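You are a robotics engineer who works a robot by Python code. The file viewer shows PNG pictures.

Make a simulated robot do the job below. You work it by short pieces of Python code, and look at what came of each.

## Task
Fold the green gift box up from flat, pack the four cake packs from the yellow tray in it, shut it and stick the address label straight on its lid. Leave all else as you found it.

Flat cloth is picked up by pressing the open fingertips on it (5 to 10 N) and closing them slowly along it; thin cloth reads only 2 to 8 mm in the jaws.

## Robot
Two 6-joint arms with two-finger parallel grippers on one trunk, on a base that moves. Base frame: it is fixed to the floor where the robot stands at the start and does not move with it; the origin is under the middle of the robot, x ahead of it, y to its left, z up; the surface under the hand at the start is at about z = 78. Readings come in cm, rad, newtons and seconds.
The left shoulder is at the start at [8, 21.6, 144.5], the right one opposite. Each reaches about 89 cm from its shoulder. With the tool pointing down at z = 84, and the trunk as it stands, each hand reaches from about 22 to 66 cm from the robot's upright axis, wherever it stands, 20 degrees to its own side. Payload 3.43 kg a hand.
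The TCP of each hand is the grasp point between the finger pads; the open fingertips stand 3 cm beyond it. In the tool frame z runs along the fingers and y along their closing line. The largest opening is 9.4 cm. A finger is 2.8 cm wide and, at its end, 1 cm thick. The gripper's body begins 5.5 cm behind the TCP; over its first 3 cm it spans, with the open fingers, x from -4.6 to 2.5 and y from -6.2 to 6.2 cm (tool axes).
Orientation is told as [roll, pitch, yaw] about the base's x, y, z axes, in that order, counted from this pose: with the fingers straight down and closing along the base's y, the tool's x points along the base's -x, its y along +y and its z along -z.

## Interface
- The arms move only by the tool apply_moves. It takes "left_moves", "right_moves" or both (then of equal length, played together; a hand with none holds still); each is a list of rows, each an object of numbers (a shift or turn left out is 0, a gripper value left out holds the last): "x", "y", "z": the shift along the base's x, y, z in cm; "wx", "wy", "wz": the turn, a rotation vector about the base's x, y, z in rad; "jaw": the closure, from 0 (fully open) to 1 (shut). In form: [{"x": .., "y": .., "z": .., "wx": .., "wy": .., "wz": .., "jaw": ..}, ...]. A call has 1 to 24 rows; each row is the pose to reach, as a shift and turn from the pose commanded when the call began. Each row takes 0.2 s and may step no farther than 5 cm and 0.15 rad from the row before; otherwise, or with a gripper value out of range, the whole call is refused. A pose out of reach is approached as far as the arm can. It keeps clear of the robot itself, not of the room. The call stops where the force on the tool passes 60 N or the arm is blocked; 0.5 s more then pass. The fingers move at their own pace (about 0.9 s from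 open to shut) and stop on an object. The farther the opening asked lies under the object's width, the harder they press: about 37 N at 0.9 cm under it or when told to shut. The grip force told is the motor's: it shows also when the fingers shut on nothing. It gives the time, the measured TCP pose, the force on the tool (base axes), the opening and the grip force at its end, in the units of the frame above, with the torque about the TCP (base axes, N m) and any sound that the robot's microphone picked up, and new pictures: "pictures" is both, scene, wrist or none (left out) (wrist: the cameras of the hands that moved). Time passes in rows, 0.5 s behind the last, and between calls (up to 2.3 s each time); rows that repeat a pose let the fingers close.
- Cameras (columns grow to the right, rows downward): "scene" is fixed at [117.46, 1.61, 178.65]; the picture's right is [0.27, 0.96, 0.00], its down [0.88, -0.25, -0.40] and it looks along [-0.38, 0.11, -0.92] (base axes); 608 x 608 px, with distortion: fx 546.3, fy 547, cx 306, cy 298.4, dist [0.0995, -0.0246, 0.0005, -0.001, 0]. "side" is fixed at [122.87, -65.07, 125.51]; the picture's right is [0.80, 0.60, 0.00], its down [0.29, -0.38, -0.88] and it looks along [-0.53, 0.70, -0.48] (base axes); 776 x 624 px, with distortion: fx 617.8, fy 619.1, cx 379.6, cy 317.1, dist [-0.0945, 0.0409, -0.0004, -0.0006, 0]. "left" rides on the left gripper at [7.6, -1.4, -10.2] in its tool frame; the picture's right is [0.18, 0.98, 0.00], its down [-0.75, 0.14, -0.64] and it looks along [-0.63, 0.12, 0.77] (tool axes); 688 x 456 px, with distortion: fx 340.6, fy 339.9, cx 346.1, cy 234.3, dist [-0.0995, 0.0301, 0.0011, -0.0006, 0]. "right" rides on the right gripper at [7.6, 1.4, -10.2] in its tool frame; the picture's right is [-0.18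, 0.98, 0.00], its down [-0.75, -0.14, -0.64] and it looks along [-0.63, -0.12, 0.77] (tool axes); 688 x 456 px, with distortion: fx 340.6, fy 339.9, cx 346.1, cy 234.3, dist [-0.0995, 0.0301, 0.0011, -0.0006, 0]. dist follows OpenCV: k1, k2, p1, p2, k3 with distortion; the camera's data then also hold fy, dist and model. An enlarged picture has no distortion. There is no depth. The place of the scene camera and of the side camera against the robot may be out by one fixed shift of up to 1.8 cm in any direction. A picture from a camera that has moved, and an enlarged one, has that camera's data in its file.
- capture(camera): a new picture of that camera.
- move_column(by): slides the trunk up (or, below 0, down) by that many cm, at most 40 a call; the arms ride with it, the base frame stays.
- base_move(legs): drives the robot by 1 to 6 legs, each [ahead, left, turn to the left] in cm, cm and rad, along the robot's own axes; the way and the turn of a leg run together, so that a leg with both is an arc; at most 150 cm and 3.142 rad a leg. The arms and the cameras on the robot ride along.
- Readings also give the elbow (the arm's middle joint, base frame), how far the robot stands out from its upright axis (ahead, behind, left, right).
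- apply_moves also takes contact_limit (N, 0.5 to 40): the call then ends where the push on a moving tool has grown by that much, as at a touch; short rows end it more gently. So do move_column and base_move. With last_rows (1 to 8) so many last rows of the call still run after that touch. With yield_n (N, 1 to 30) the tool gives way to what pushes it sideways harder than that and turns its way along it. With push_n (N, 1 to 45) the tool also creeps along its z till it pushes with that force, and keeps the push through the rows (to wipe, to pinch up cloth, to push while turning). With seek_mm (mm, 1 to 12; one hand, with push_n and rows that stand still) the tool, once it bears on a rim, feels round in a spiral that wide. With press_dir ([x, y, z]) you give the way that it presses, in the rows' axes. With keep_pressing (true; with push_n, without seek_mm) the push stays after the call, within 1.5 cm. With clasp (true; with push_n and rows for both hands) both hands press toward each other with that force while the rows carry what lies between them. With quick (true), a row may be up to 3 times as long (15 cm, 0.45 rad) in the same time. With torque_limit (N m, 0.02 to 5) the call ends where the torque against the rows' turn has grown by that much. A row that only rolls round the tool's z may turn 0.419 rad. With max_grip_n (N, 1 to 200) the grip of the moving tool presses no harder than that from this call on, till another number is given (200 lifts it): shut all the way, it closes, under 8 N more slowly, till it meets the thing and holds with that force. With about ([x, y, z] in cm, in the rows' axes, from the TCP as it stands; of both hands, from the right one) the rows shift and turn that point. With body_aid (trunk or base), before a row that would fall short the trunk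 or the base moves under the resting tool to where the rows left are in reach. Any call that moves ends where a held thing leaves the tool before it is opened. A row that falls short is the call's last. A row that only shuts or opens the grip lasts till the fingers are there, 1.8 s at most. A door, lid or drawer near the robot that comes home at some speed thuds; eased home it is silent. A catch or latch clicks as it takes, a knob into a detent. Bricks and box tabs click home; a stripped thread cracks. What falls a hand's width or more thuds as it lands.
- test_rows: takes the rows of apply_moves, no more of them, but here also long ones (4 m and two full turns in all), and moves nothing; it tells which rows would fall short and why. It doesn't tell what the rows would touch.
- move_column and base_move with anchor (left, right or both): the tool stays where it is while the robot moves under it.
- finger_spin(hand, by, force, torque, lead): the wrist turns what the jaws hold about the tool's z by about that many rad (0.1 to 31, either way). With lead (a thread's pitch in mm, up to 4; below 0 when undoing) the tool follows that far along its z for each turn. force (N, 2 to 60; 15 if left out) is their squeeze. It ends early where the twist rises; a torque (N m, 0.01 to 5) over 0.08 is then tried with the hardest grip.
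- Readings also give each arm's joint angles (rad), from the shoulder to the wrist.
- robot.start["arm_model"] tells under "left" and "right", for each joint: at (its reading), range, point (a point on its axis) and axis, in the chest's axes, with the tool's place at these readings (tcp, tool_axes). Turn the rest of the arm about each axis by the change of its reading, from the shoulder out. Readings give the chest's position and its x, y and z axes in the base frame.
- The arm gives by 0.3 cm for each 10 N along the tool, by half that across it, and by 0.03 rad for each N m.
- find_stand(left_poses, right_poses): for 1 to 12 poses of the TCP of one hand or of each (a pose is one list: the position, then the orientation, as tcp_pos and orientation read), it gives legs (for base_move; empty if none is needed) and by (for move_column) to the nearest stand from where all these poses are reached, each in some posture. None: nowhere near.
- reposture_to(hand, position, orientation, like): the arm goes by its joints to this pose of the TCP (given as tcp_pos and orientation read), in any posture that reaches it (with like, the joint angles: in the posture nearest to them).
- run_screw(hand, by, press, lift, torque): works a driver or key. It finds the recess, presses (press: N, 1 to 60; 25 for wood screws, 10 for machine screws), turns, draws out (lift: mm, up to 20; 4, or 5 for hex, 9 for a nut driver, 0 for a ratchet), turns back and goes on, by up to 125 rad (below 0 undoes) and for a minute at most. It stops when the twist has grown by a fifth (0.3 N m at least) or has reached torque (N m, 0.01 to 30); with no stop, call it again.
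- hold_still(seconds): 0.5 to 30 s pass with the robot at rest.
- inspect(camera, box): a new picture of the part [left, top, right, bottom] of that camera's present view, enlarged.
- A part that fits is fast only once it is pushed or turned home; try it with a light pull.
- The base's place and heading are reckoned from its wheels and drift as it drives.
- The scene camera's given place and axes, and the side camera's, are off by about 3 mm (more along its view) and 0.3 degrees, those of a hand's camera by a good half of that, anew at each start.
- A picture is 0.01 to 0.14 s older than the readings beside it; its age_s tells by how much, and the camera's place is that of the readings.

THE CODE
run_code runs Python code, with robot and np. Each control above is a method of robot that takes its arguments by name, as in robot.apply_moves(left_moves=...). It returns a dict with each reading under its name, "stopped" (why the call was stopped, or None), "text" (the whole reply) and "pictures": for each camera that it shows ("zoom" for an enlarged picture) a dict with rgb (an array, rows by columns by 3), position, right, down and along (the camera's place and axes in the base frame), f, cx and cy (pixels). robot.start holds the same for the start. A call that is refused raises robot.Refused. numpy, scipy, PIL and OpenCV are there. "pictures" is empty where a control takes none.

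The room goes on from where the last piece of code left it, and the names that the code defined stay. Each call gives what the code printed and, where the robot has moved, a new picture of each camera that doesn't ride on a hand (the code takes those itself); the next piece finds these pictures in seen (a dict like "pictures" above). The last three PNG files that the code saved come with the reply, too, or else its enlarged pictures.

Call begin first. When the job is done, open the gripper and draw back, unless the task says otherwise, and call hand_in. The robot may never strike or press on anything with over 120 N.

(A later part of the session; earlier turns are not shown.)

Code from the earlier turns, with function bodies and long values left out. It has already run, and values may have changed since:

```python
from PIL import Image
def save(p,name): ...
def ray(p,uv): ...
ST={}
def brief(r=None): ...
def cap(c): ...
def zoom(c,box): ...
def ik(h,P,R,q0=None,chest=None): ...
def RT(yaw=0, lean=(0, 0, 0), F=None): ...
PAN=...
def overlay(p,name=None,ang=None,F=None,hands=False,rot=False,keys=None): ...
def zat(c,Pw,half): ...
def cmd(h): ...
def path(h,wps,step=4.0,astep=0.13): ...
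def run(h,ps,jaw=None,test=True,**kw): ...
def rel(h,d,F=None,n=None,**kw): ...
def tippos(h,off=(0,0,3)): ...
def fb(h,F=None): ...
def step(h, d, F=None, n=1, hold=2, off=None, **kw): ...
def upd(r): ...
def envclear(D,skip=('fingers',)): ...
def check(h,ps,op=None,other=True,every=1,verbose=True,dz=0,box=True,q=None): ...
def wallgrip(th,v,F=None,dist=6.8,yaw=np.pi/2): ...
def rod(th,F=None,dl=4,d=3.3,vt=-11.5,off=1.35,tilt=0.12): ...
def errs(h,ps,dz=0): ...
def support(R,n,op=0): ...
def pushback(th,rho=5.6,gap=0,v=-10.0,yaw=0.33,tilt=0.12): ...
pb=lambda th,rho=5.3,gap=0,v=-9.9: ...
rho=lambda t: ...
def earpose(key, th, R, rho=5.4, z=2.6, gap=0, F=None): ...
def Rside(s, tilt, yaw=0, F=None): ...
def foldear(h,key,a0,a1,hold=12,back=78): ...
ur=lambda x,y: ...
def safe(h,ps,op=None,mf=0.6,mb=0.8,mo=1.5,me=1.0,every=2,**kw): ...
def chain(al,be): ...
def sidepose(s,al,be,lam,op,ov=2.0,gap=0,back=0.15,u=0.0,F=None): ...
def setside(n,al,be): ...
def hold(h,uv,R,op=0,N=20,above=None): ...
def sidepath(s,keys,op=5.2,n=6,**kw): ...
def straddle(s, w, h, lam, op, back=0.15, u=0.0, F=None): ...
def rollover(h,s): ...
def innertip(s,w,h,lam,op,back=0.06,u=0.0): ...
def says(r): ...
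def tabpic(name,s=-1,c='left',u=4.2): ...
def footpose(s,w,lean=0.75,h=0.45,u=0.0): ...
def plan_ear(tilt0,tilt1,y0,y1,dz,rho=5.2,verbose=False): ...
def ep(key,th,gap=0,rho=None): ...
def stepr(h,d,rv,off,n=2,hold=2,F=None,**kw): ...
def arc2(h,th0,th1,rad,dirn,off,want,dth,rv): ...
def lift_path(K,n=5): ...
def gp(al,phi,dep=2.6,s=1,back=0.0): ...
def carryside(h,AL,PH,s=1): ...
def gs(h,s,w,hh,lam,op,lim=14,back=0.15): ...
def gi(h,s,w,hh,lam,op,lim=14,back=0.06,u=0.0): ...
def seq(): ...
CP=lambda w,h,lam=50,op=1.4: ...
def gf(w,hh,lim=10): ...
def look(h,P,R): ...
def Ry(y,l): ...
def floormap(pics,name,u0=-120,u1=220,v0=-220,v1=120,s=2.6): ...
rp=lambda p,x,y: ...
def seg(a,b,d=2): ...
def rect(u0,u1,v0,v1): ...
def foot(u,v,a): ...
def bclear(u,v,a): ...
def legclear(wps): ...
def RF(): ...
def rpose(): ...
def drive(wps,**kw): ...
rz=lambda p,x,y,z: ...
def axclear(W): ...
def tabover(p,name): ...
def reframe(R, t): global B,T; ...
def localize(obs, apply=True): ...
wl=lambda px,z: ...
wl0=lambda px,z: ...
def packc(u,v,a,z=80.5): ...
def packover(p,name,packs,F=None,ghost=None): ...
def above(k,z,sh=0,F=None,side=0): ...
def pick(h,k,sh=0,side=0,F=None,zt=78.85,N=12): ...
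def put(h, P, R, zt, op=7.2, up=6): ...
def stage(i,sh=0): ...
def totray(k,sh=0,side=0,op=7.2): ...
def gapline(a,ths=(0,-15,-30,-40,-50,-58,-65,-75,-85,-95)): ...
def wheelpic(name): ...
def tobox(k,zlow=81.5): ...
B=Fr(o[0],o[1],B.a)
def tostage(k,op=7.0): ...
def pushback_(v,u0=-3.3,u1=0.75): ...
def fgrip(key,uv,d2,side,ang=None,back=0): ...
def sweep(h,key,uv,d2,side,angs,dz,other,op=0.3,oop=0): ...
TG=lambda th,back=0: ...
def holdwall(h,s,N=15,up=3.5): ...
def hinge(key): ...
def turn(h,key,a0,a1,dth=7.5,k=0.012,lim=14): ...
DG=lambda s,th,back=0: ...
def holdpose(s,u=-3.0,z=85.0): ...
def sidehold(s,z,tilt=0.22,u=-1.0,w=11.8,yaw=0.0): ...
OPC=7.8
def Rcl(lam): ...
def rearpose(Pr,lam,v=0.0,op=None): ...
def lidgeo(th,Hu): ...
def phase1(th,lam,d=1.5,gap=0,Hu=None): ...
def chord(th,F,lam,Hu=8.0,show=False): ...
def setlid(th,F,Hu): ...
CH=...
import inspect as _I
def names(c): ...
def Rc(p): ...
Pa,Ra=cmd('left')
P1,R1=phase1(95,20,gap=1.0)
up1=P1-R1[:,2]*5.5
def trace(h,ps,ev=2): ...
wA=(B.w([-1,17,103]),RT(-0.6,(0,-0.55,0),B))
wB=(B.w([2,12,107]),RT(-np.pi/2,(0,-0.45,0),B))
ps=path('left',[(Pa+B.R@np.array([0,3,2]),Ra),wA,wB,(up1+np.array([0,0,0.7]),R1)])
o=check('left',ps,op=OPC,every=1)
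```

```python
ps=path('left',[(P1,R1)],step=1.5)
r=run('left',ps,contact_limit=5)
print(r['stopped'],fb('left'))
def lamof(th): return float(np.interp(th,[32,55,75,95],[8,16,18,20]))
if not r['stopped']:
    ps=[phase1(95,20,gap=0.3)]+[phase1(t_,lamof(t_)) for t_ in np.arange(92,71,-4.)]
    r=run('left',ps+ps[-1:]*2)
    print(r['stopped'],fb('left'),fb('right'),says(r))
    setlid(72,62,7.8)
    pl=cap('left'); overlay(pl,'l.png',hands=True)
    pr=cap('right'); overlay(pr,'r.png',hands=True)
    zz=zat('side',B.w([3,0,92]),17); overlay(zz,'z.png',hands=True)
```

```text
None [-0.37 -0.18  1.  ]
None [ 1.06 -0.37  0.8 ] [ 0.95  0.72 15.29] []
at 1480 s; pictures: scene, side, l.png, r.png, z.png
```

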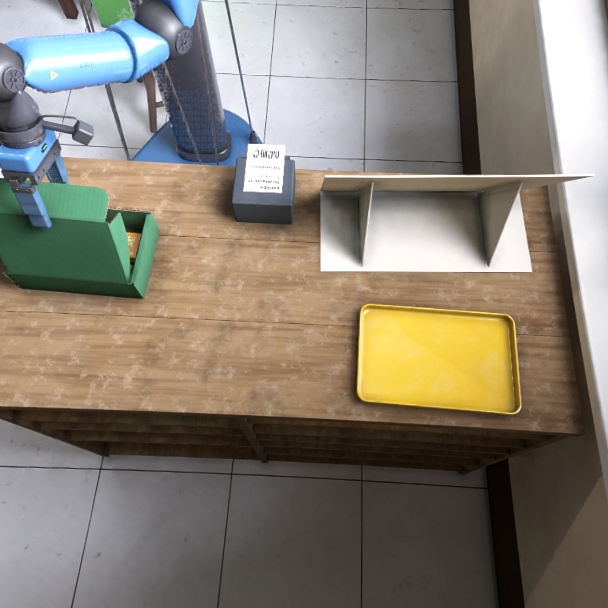

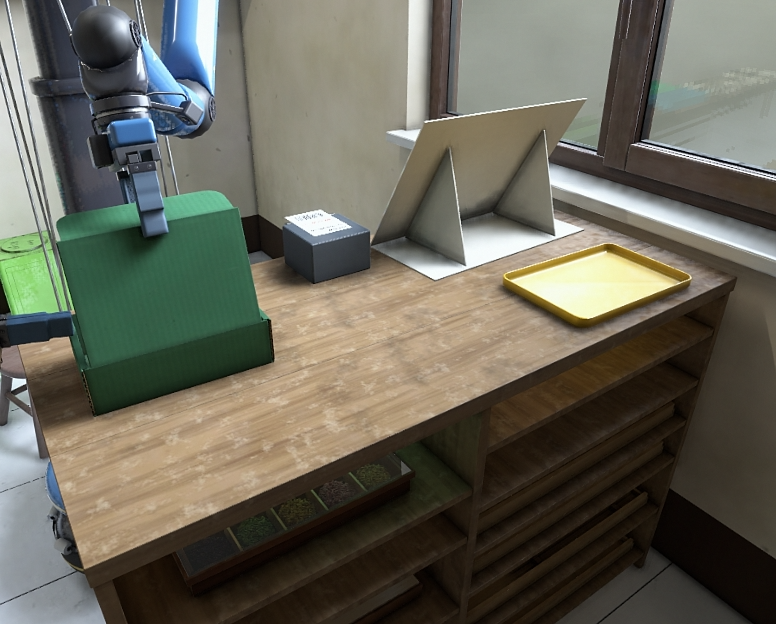

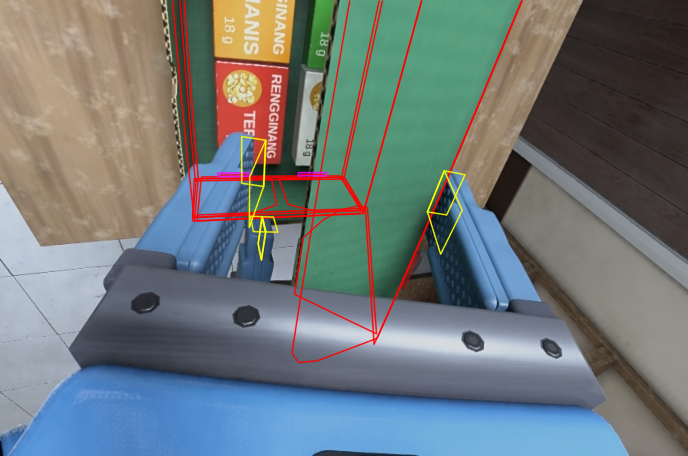

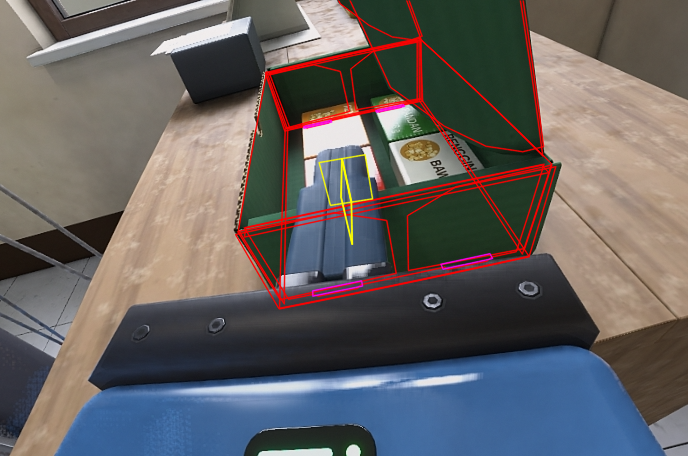

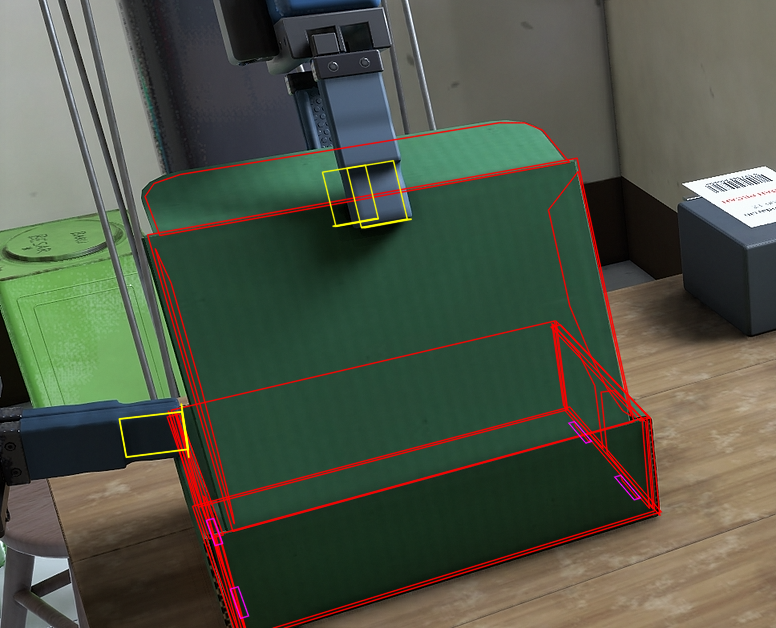

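```python
ps=[phase1(t_,lamof(t_)) for t_ in np.arange(69,51,-3.4)]
r=run('left',ps+ps[-1:]*2)
print(r['stopped'],fb('left'),fb('right'),says(r))
setlid(52,62,7.6)
pl=cap('left'); overlay(pl,'l.png',hands=True)
pr=cap('right'); save(pr,'r.png')
zz=zat('scene',B.w([0,7,88]),10); save(zz,'z.png')
```

```text
None [ 2.05 -0.04  0.56] [ 0.25  0.31 15.85] []
at 1482 s; pictures: scene, side, l.png, r.png, z.png
```

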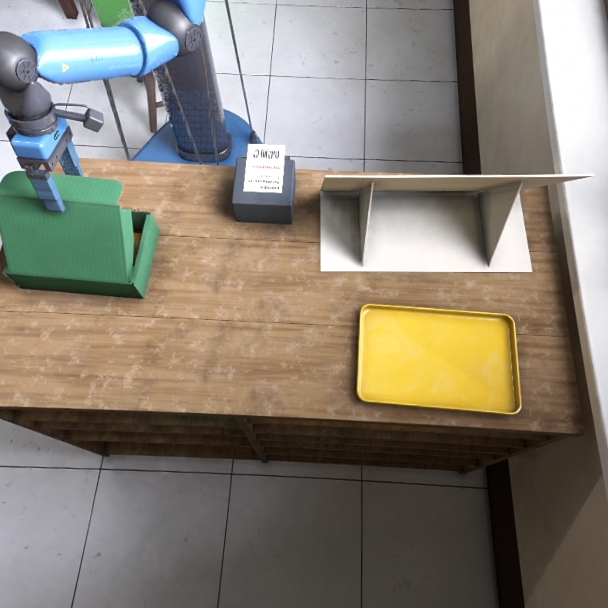

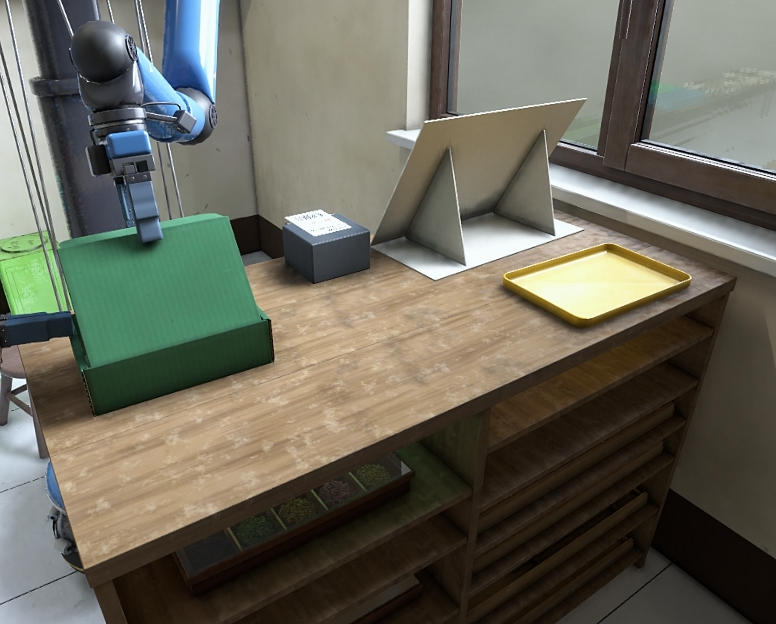

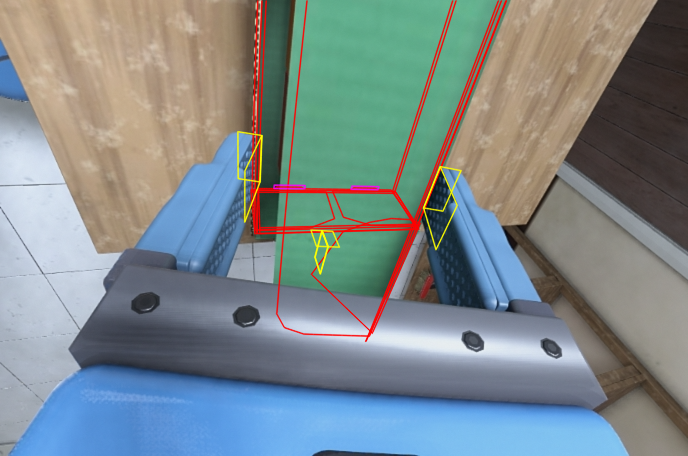

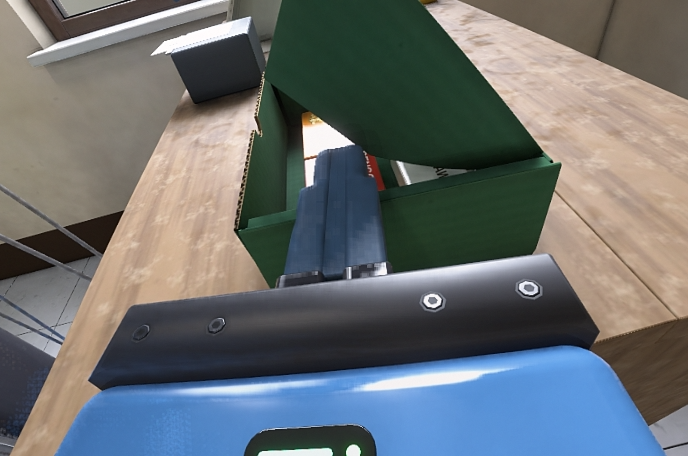

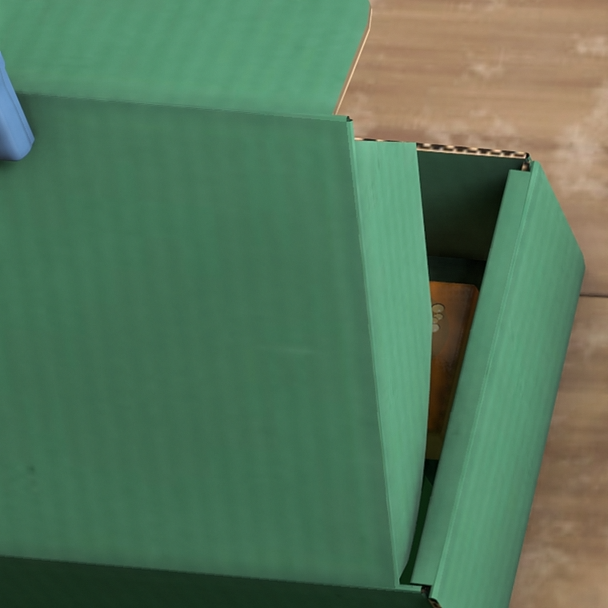

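```python
ps=[phase1(t_,lamof(t_)) for t_ in np.linspace(49,33,7)]
r=run('left',ps+ps[-1:]*2,contact_limit=7)
print(r['stopped'],fb('left'),fb('right'),says(r))
setlid(33,62,7.6)
pl=cap('left'); overlay(pl,'l.png',hands=True)
pr=cap('right'); overlay(pr,'r.png',hands=True,keys=['lid','tuck','front','dustR'])
zz=zat('scene',B.w([-4,5,88]),11); overlay(zz,'z.png',hands=True,keys=['lid','tuck','front','dustL'])
```

```text
None [ 1.08 -0.31  1.15] [ 0.58  0.3  14.95] []
at 1484 s; pictures: scene, side, l.png, r.png, z.png
```

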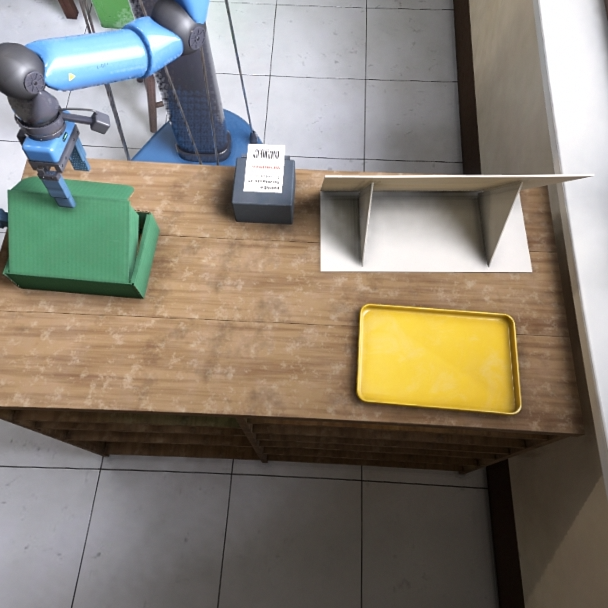

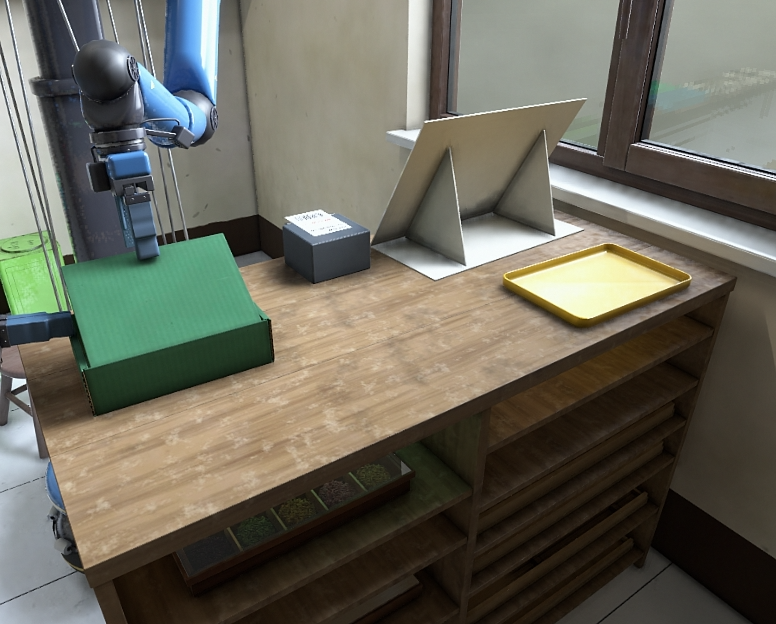

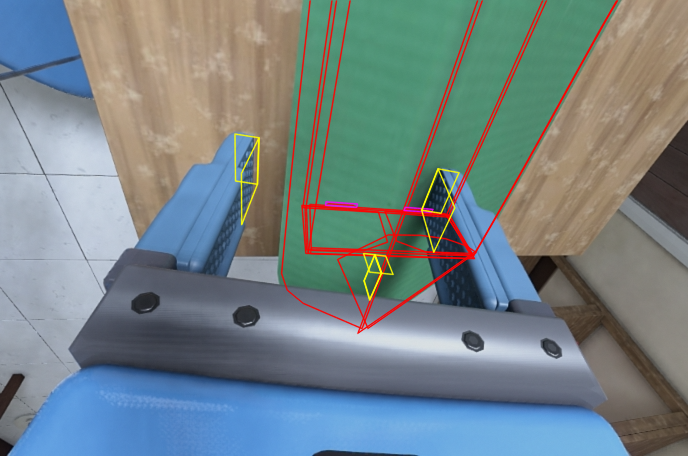

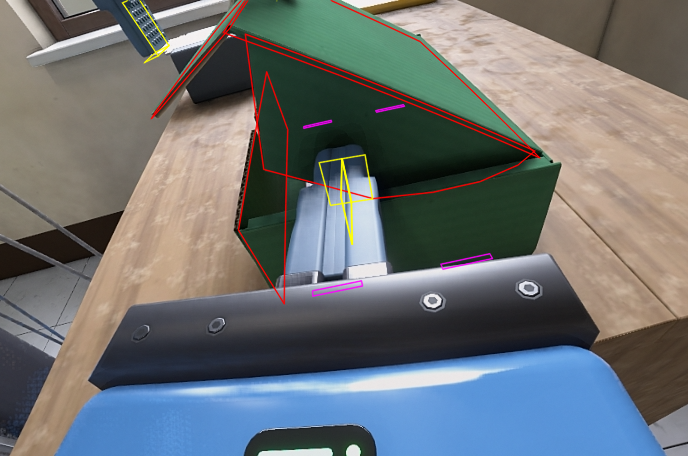

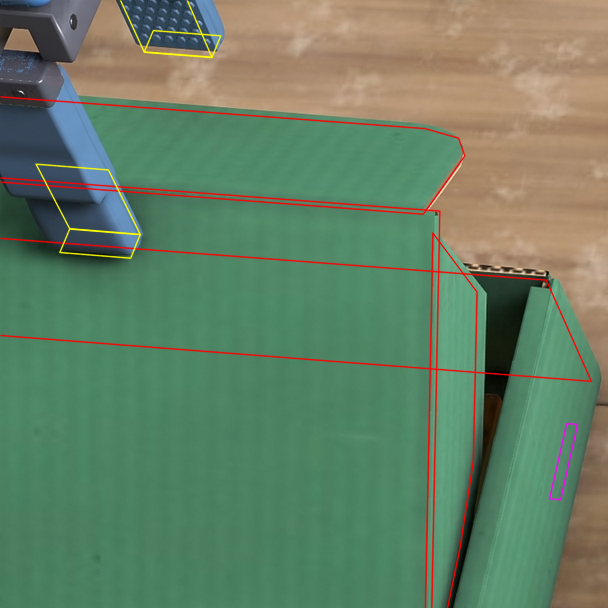

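```python
for a_ in CH: chord(*a_,show=True)
def chpath(L,n=3):
    out=[]
    for a_,b_ in zip(L[:-1],L[1:]):
        for t_ in np.linspace(0,1,n+1)[1:]:
            out.append(chord(*(np.array(a_)*(1-t_)+np.array(b_)*t_)))
    return out
ps=path('left',[chord(*CH[0])],step=0.8)+chpath(CH[:3],3)
r=run('left',ps+ps[-1:])
print(r['stopped'],fb('left'),fb('right'),says(r))
setlid(28,85,7.9)
pr=cap('right'); overlay(pr,'r.png',hands=True,keys=['lid','tuck','front','dustR','back']); save(pr,'r0.png')
```

```text
(30, 66, 7) d 4.1 r 5.1 front [-9.55 11.23] tuck tip [-10.08  10.72]
(29, 75, 8) d 4.9 r 4.8 front [-8.81 10.53] tuck tip [-9.45  9.73]
(28, 85, 8) d 5.8 r 4.5 front [-7.88  9.94] tuck tip [-8.5   8.81]
(27, 95, 7) d 6.7 r 4.3 front [-7.06  9.52] tuck tip [-7.54  8.06]
(26, 103, 5) d 7.5 r 4.0 front [-6.48  9.33] tuck tip [-6.79  7.55]
(22, 103, 8) d 7.5 r 3.9 front [-6.61  8.44] tuck tip [-6.82  6.52]
(19, 103, 10) d 7.6 r 3.8 front [-6.67  7.79] tuck tip [-6.79  5.75]
(17, 103, 12) d 7.6 r 3.8 front [-6.71  7.28] tuck tip [-6.75  5.23]
None [-0.64  1.09  2.  ] [-1.51  0.4  17.1 ] []
at 1487 s; pictures: scene, side, r.png, r0.png
```

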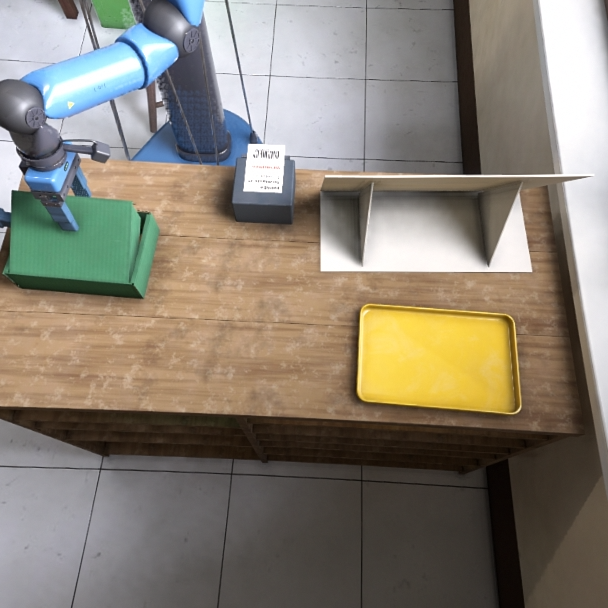

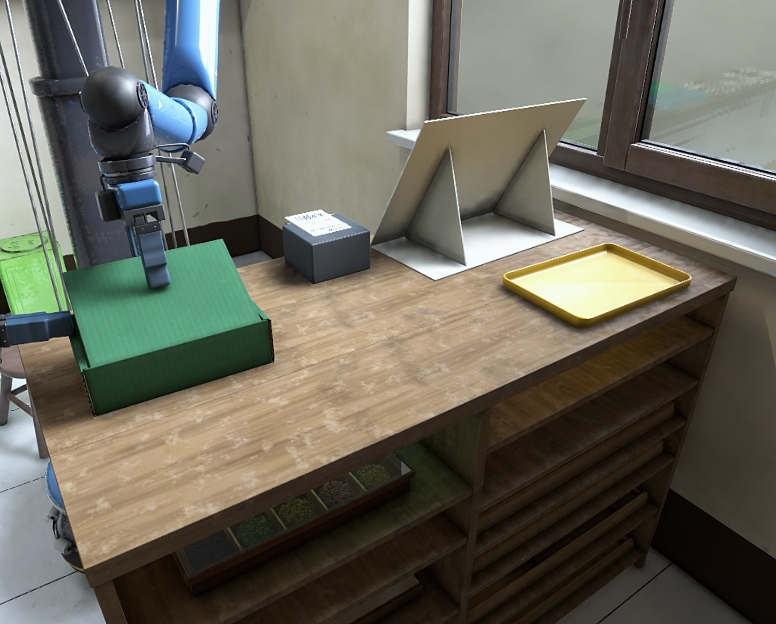

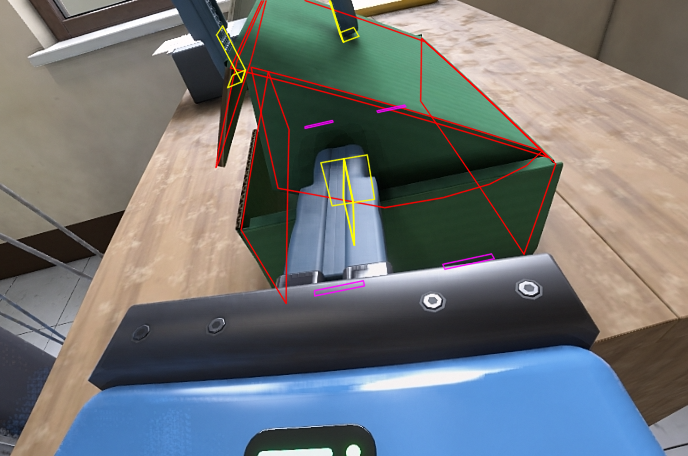

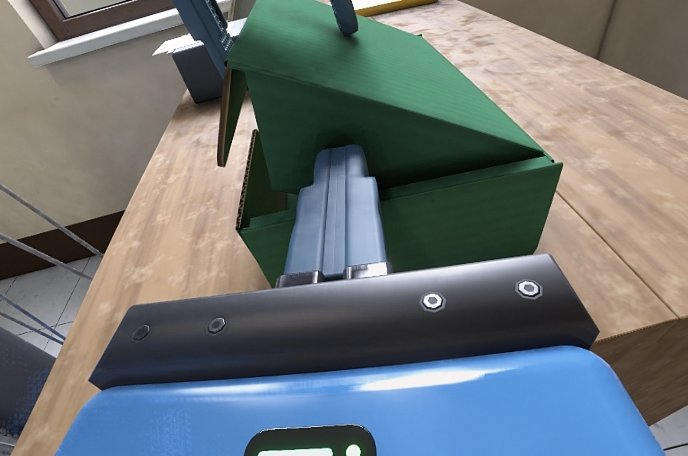

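```python
L2=[CH[2],(27,94,7,7.85),(25.3,101,5,7.85)]
ps=chpath(L2,3)
r=run('left',ps)
print(r['stopped'],fb('left'),fb('right'),says(r))
setlid(25.3,101,7.85)
zz=zoom('right',[170,30,370,260]); overlay(zz,'r.png',hands=True,keys=['lid','tuck','front']); save(zz,'r0.png')
```

```text
None [-4.32  1.14  2.7 ] [ 0.03  0.82 15.4 ] []
at 1489 s; pictures: scene, side, r.png, r0.png
```

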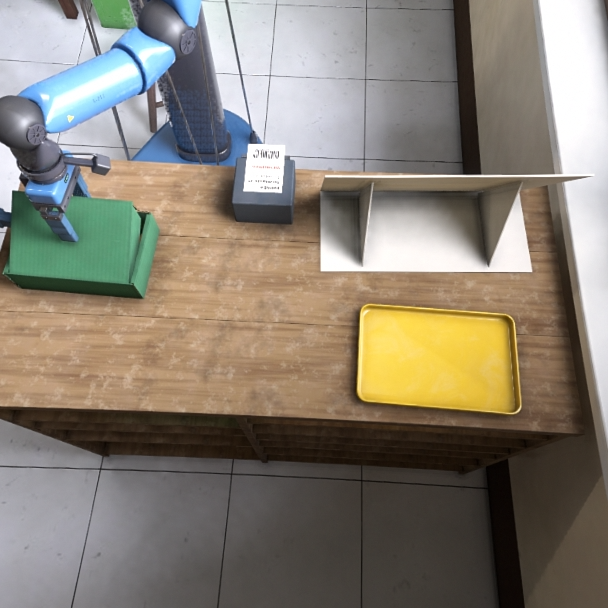

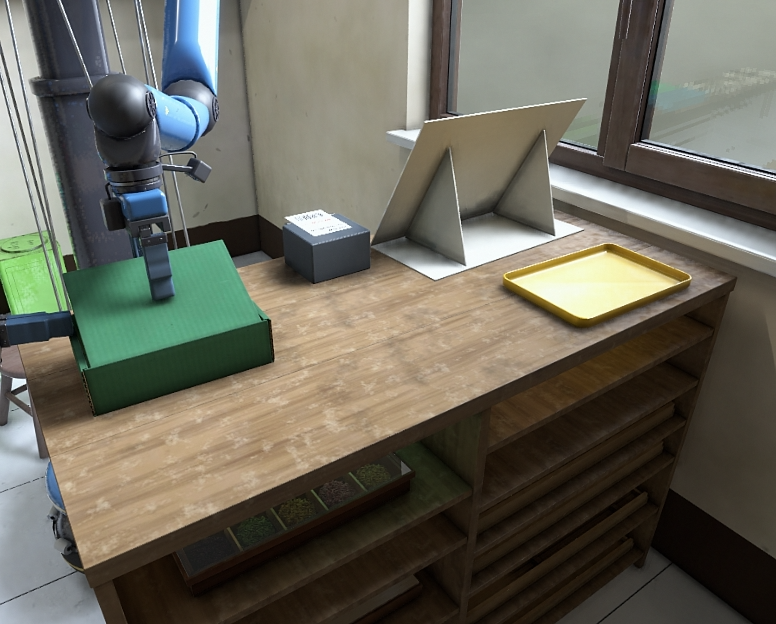

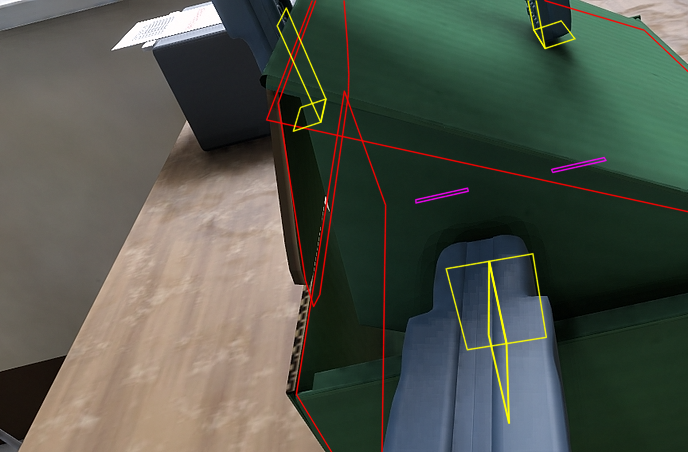

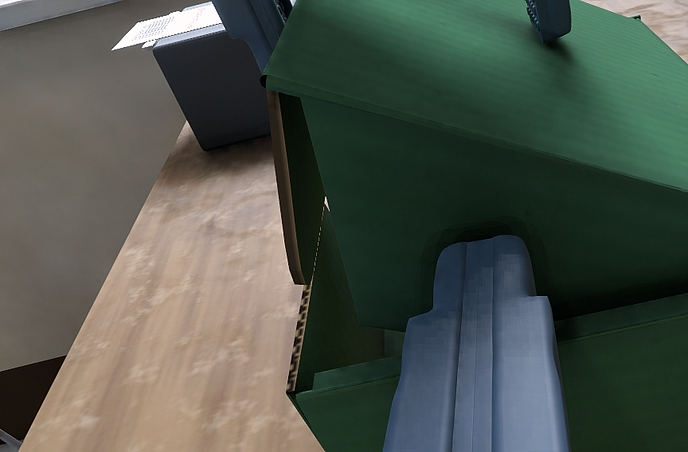

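```python
print('cam',B.l(zz['position']))
def onv(p_,px,v):
    o_=np.array(p_['position']); d_=ray(p_,px)
    if isinstance(d_,tuple): d_=d_[1]
    a_=B.l(o_); dd=B.R.T@np.ravel(d_)
    return a_+dd*(v-a_[1])/dd[1]
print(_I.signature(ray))
for nm,px,v in [('crease',(264,80),-10.8),('tuck side top',(274,95),-10.6),('tuck side low',(289,245),-10.6),('tuck corner end',(300,283),-9.0),('wall top corner',(291,392),-11.6),('wall top mid',(306,290),-6)]:
    print(nm,onv(zz,px,v).round(2))
print(PAN['tuck'][3]); print(PAN['front'][3])
Image.fromarray(np.asarray(zz['rgb']).astype(np.uint8)[60:420,230:380]).resize((600,1440),Image.LANCZOS).point(lambda x:255*(x/255)**0.6).save('c.png')
```

```text
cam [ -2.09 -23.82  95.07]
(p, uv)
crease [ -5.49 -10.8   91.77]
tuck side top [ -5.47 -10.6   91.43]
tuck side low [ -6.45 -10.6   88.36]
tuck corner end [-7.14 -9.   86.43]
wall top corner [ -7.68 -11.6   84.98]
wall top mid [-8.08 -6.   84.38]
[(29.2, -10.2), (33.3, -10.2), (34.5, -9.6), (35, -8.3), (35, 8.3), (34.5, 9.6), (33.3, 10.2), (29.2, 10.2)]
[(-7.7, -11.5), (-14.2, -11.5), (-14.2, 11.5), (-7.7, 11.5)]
at 1489 s; pictures: c.png
```

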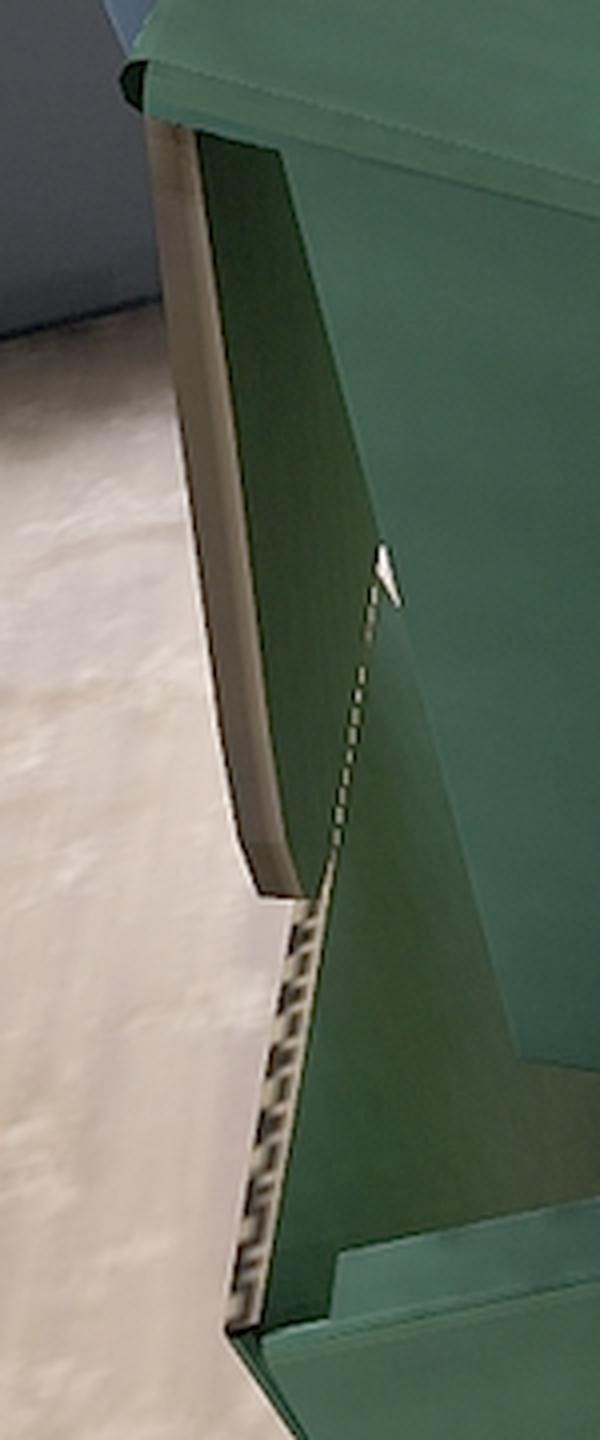

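```python
def pushp(th,d,lam,op,Hu=7.6,v=0.0):
    t_=np.radians(th); e_=np.array([-np.cos(t_),np.sin(t_)]); n_=np.array([np.sin(t_),np.cos(t_)])
    return rearpose(np.array([Hu,6.63])+(15-d)*e_+0.1*n_,lam,v,op)
L3=[(25.3,101,5,7.85),(23.5,102.5,6.5,7.85),(21,103,8.5,7.85),(18.5,103,10.5,7.85),(16.5,102,12,7.85)]
ps=chpath(L3,2)
r=run('left',ps,contact_limit=7)
print(r['stopped'],fb('left'),fb('right'),says(r))
pr=zoom('right',[170,30,370,260]); save(pr,'r0.png')
if not r['stopped']:
    ps=[pushp(16,7.3,11,8.4,7.75),pushp(15.5,7.0,10,9.0,7.7),pushp(15,6.7,9,9.4,7.6),pushp(13.5,6.5,8,9.4),pushp(12,6.3,7,9.4),pushp(10.5,6.2,6,9.4)]
    r=run('left',ps,jaw=0.0)
    print(r['stopped'],fb('left'),fb('right'),says(r),ST['left_opening'])
    setlid(12,93,7.6)
    pr=cap('right'); overlay(pr,'r.png',hands=True,keys=['lid','tuck','front'])
    pl=cap('left'); save(pl,'l.png')
```

```text
None [-3.71  0.66  3.3 ] [-0.1   0.49 16.7 ] []
None [ 2.12 -0.38  1.2 ] [-0.31  0.04 15.  ] [] 9.41
at 1493 s; pictures: scene, side, r0.png, r.png, l.png
```

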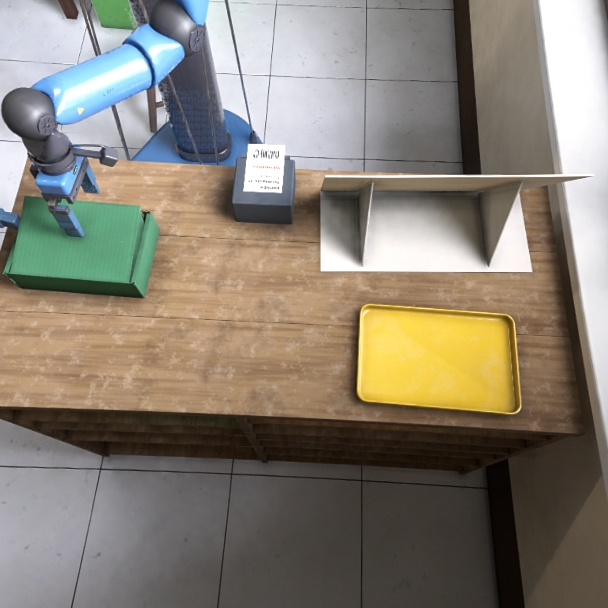

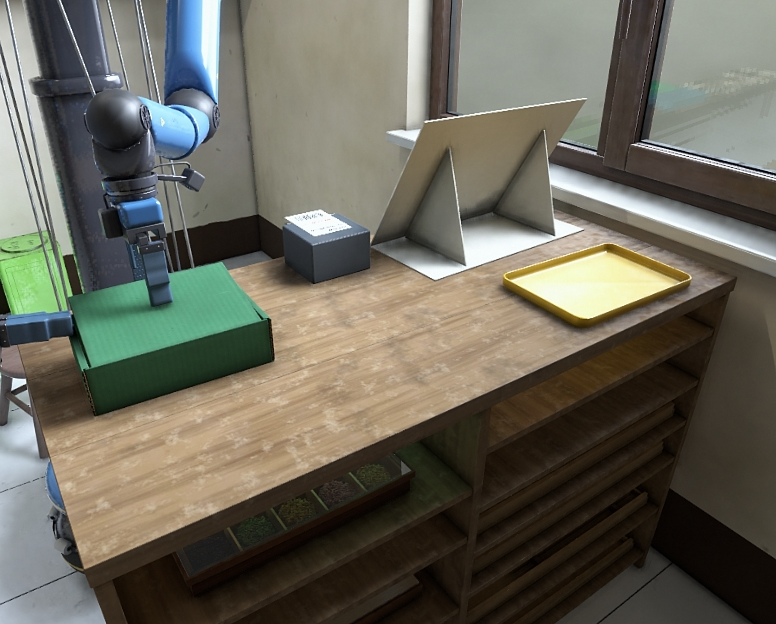

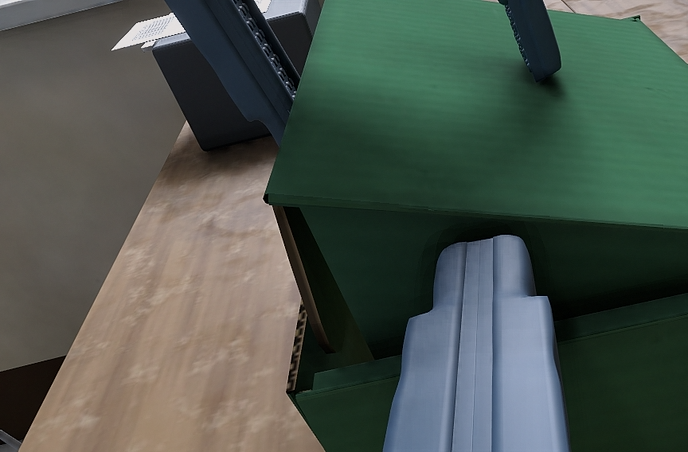

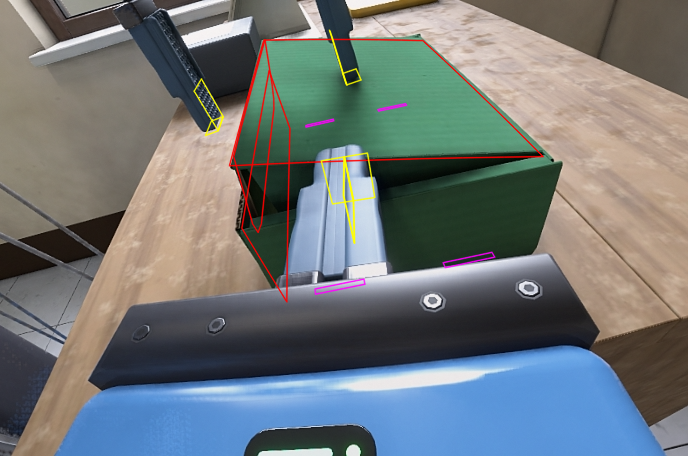

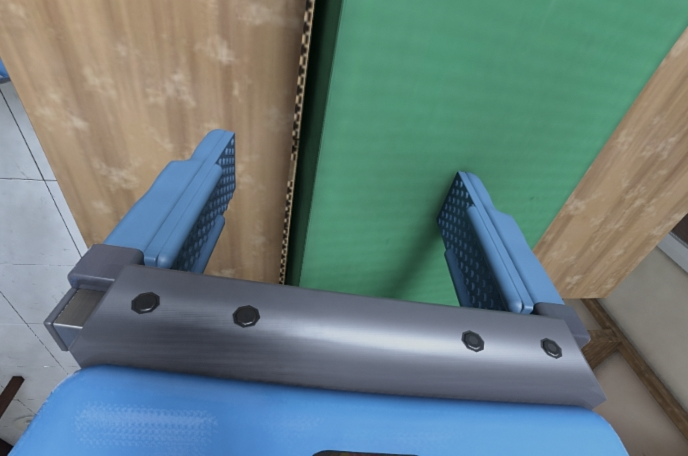

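```python
ps=[pushp(t_,d_,l_,9.4) for t_,d_,l_ in [(9,5.8,5),(7.5,5.4,4),(6,5,3),(4.5,4.6,3),(3,4.3,3),(2,4.1,3),(1,4,3)]]
r=run('left',ps,contact_limit=12)
print(r['stopped'],fb('left'),fb('right'),says(r),B.l(tippos('left')))
setlid(1,90,7.6)
pr=cap('right'); save(pr,'r.png')
pl=cap('left'); save(pl,'l.png')
zz=zat('side',B.w([0,0,84]),16); save(zz,'z.png')
```

```text
None [0.84 0.89 1.9 ] [-0.27 -0.67 14.9 ] [] [-8.11  0.06 84.81]
at 1494 s; pictures: scene, side, r.png, l.png, z.png
```

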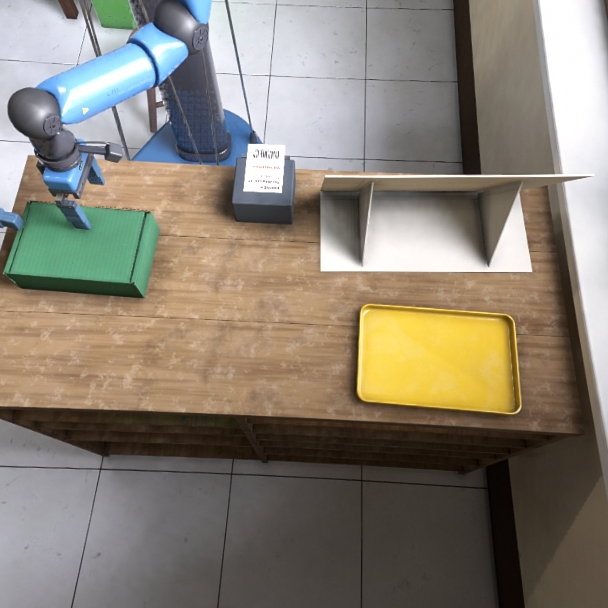

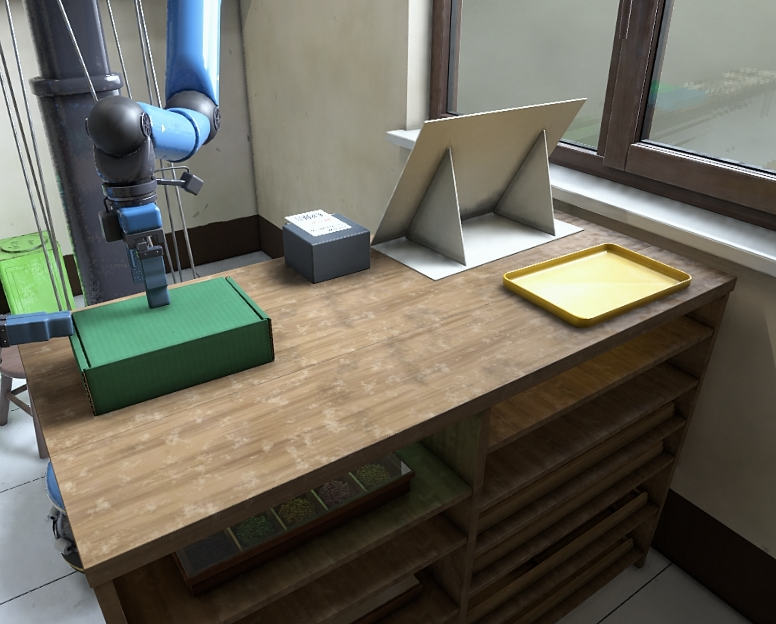

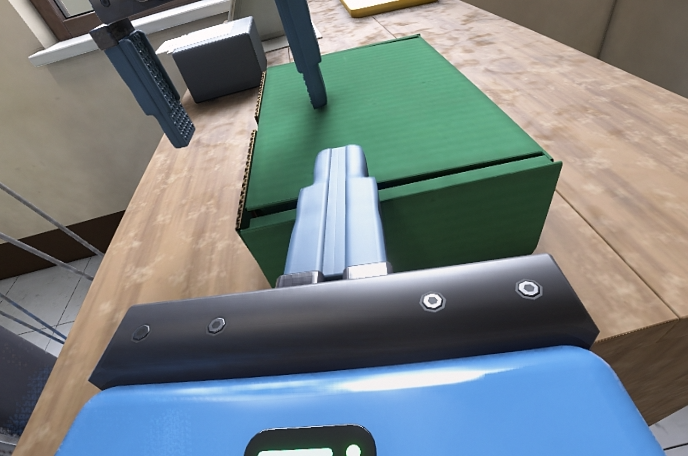

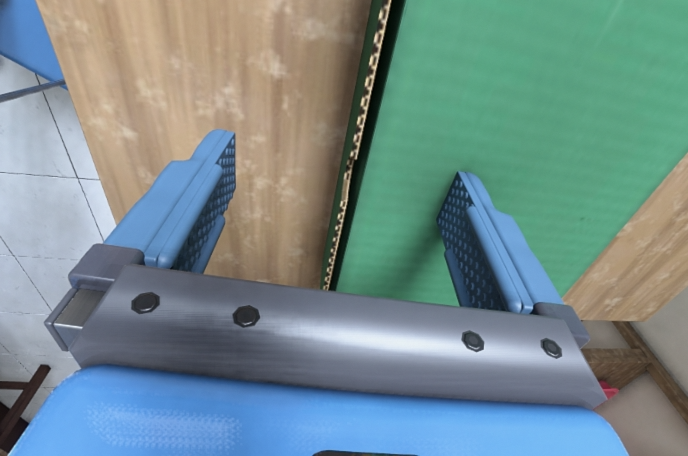

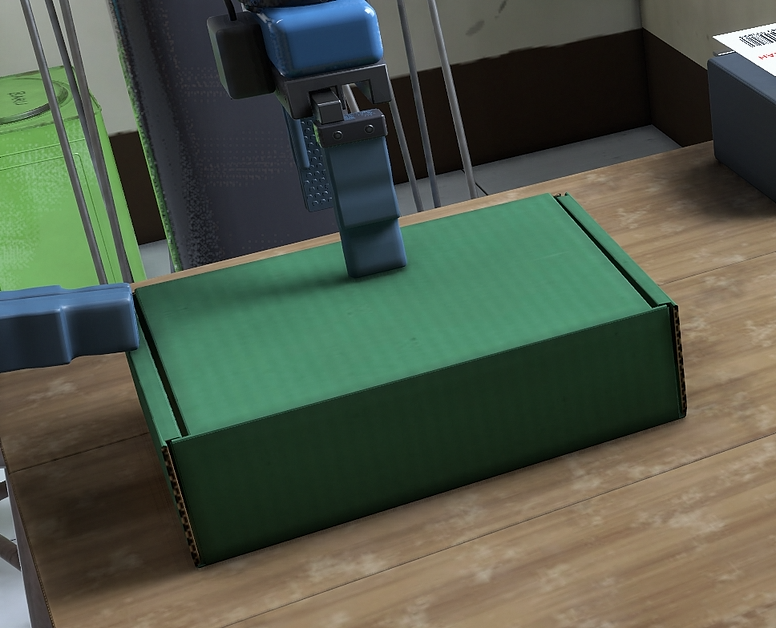

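```python
for i in range(5):
    r=rel('left',(0,0,-0.2),n=1,contact_limit=6)
    print(r['stopped'] and 'stop',fb('left'),says(r),B.l(tippos('left')))
    if r['stopped'] or fb('left')[2]>7: break
pr=cap('right'); save(pr,'r.png')
zz=zat('side',B.w([0,0,84]),16); save(zz,'z.png')
```

```text
None [-0.78 -0.67  1.  ] [] [-8.15 -0.   84.69]
None [-1.64  0.99  1.3 ] [] [-8.16  0.08 84.41]
None [0.23 0.35 1.4 ] [] [-8.05  0.09 84.22]
None [-0.    0.51  2.4 ] [] [-8.06  0.09 84.17]
None [-1.71  0.87  7.7 ] [] [-8.02 -0.1  84.09]
at 1497 s; pictures: scene, side, r.png, z.png
```

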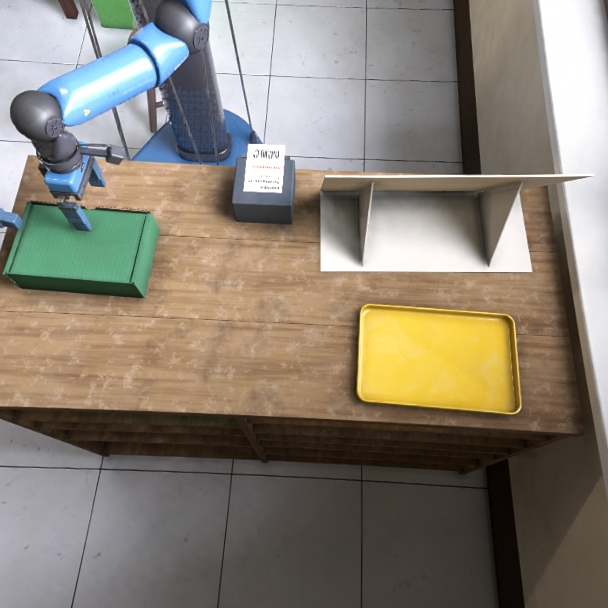

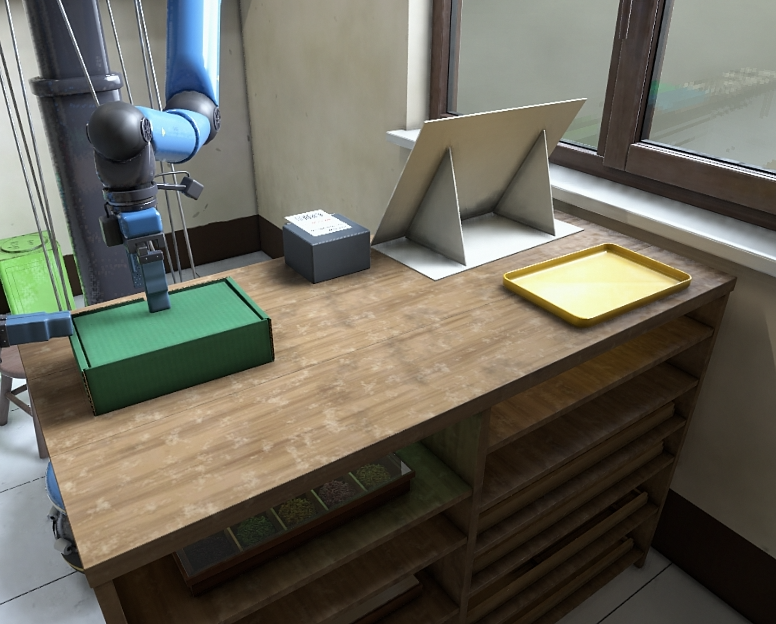

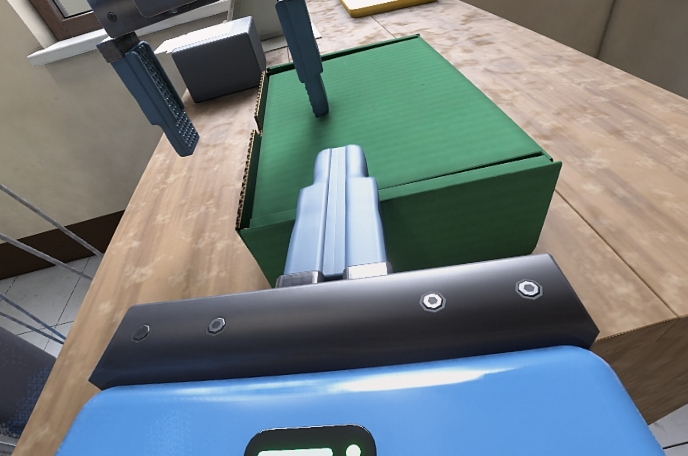

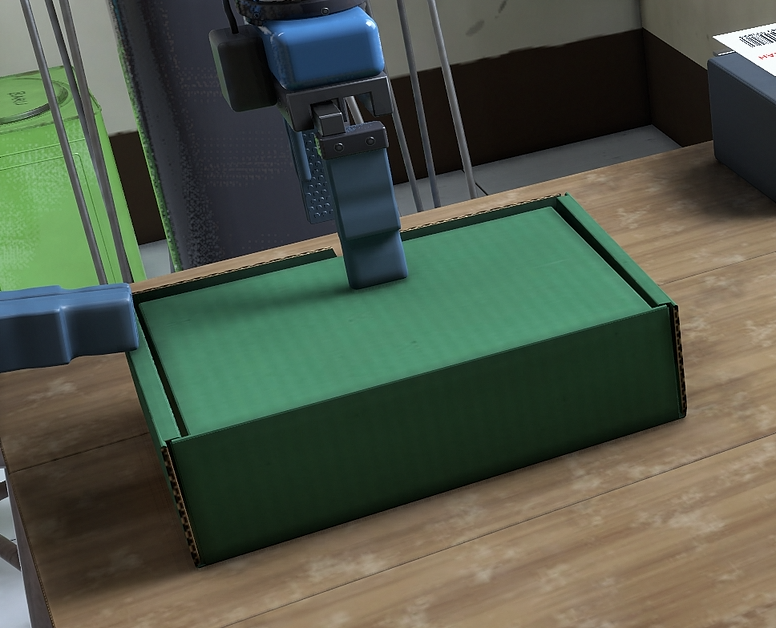

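```python
for i in range(2):
    r=upd(robot.hold_still(seconds=30)); print(fb('left'),fb('right'),says(r))
for i in range(4):
    r=step('left',(0,0,0.3),n=1,hold=6)
pr=cap('right'); save(pr,'r.png')
zz=zat('side',B.w([0,0,84]),16); save(zz,'z.png')
```

```text
[-1.32  0.24  6.32] [ 0.09 -0.01 16.3 ] []
[-0.95 -0.    6.18] [-0.06  0.3  16.43] []
step [-8.02 -0.09 84.12] F [ 0.05 -0.74  1.67]  
step [-8.05 -0.16 84.62] F [-0.12 -0.12  0.08]  
step [-8.14 -0.03 84.74] F [-0.25 -0.14 -0.04]  
step [-8.06 -0.1  84.99] F [-0.06  0.01 -0.14]
at 1563 s; pictures: scene, side, r.png, z.png
```

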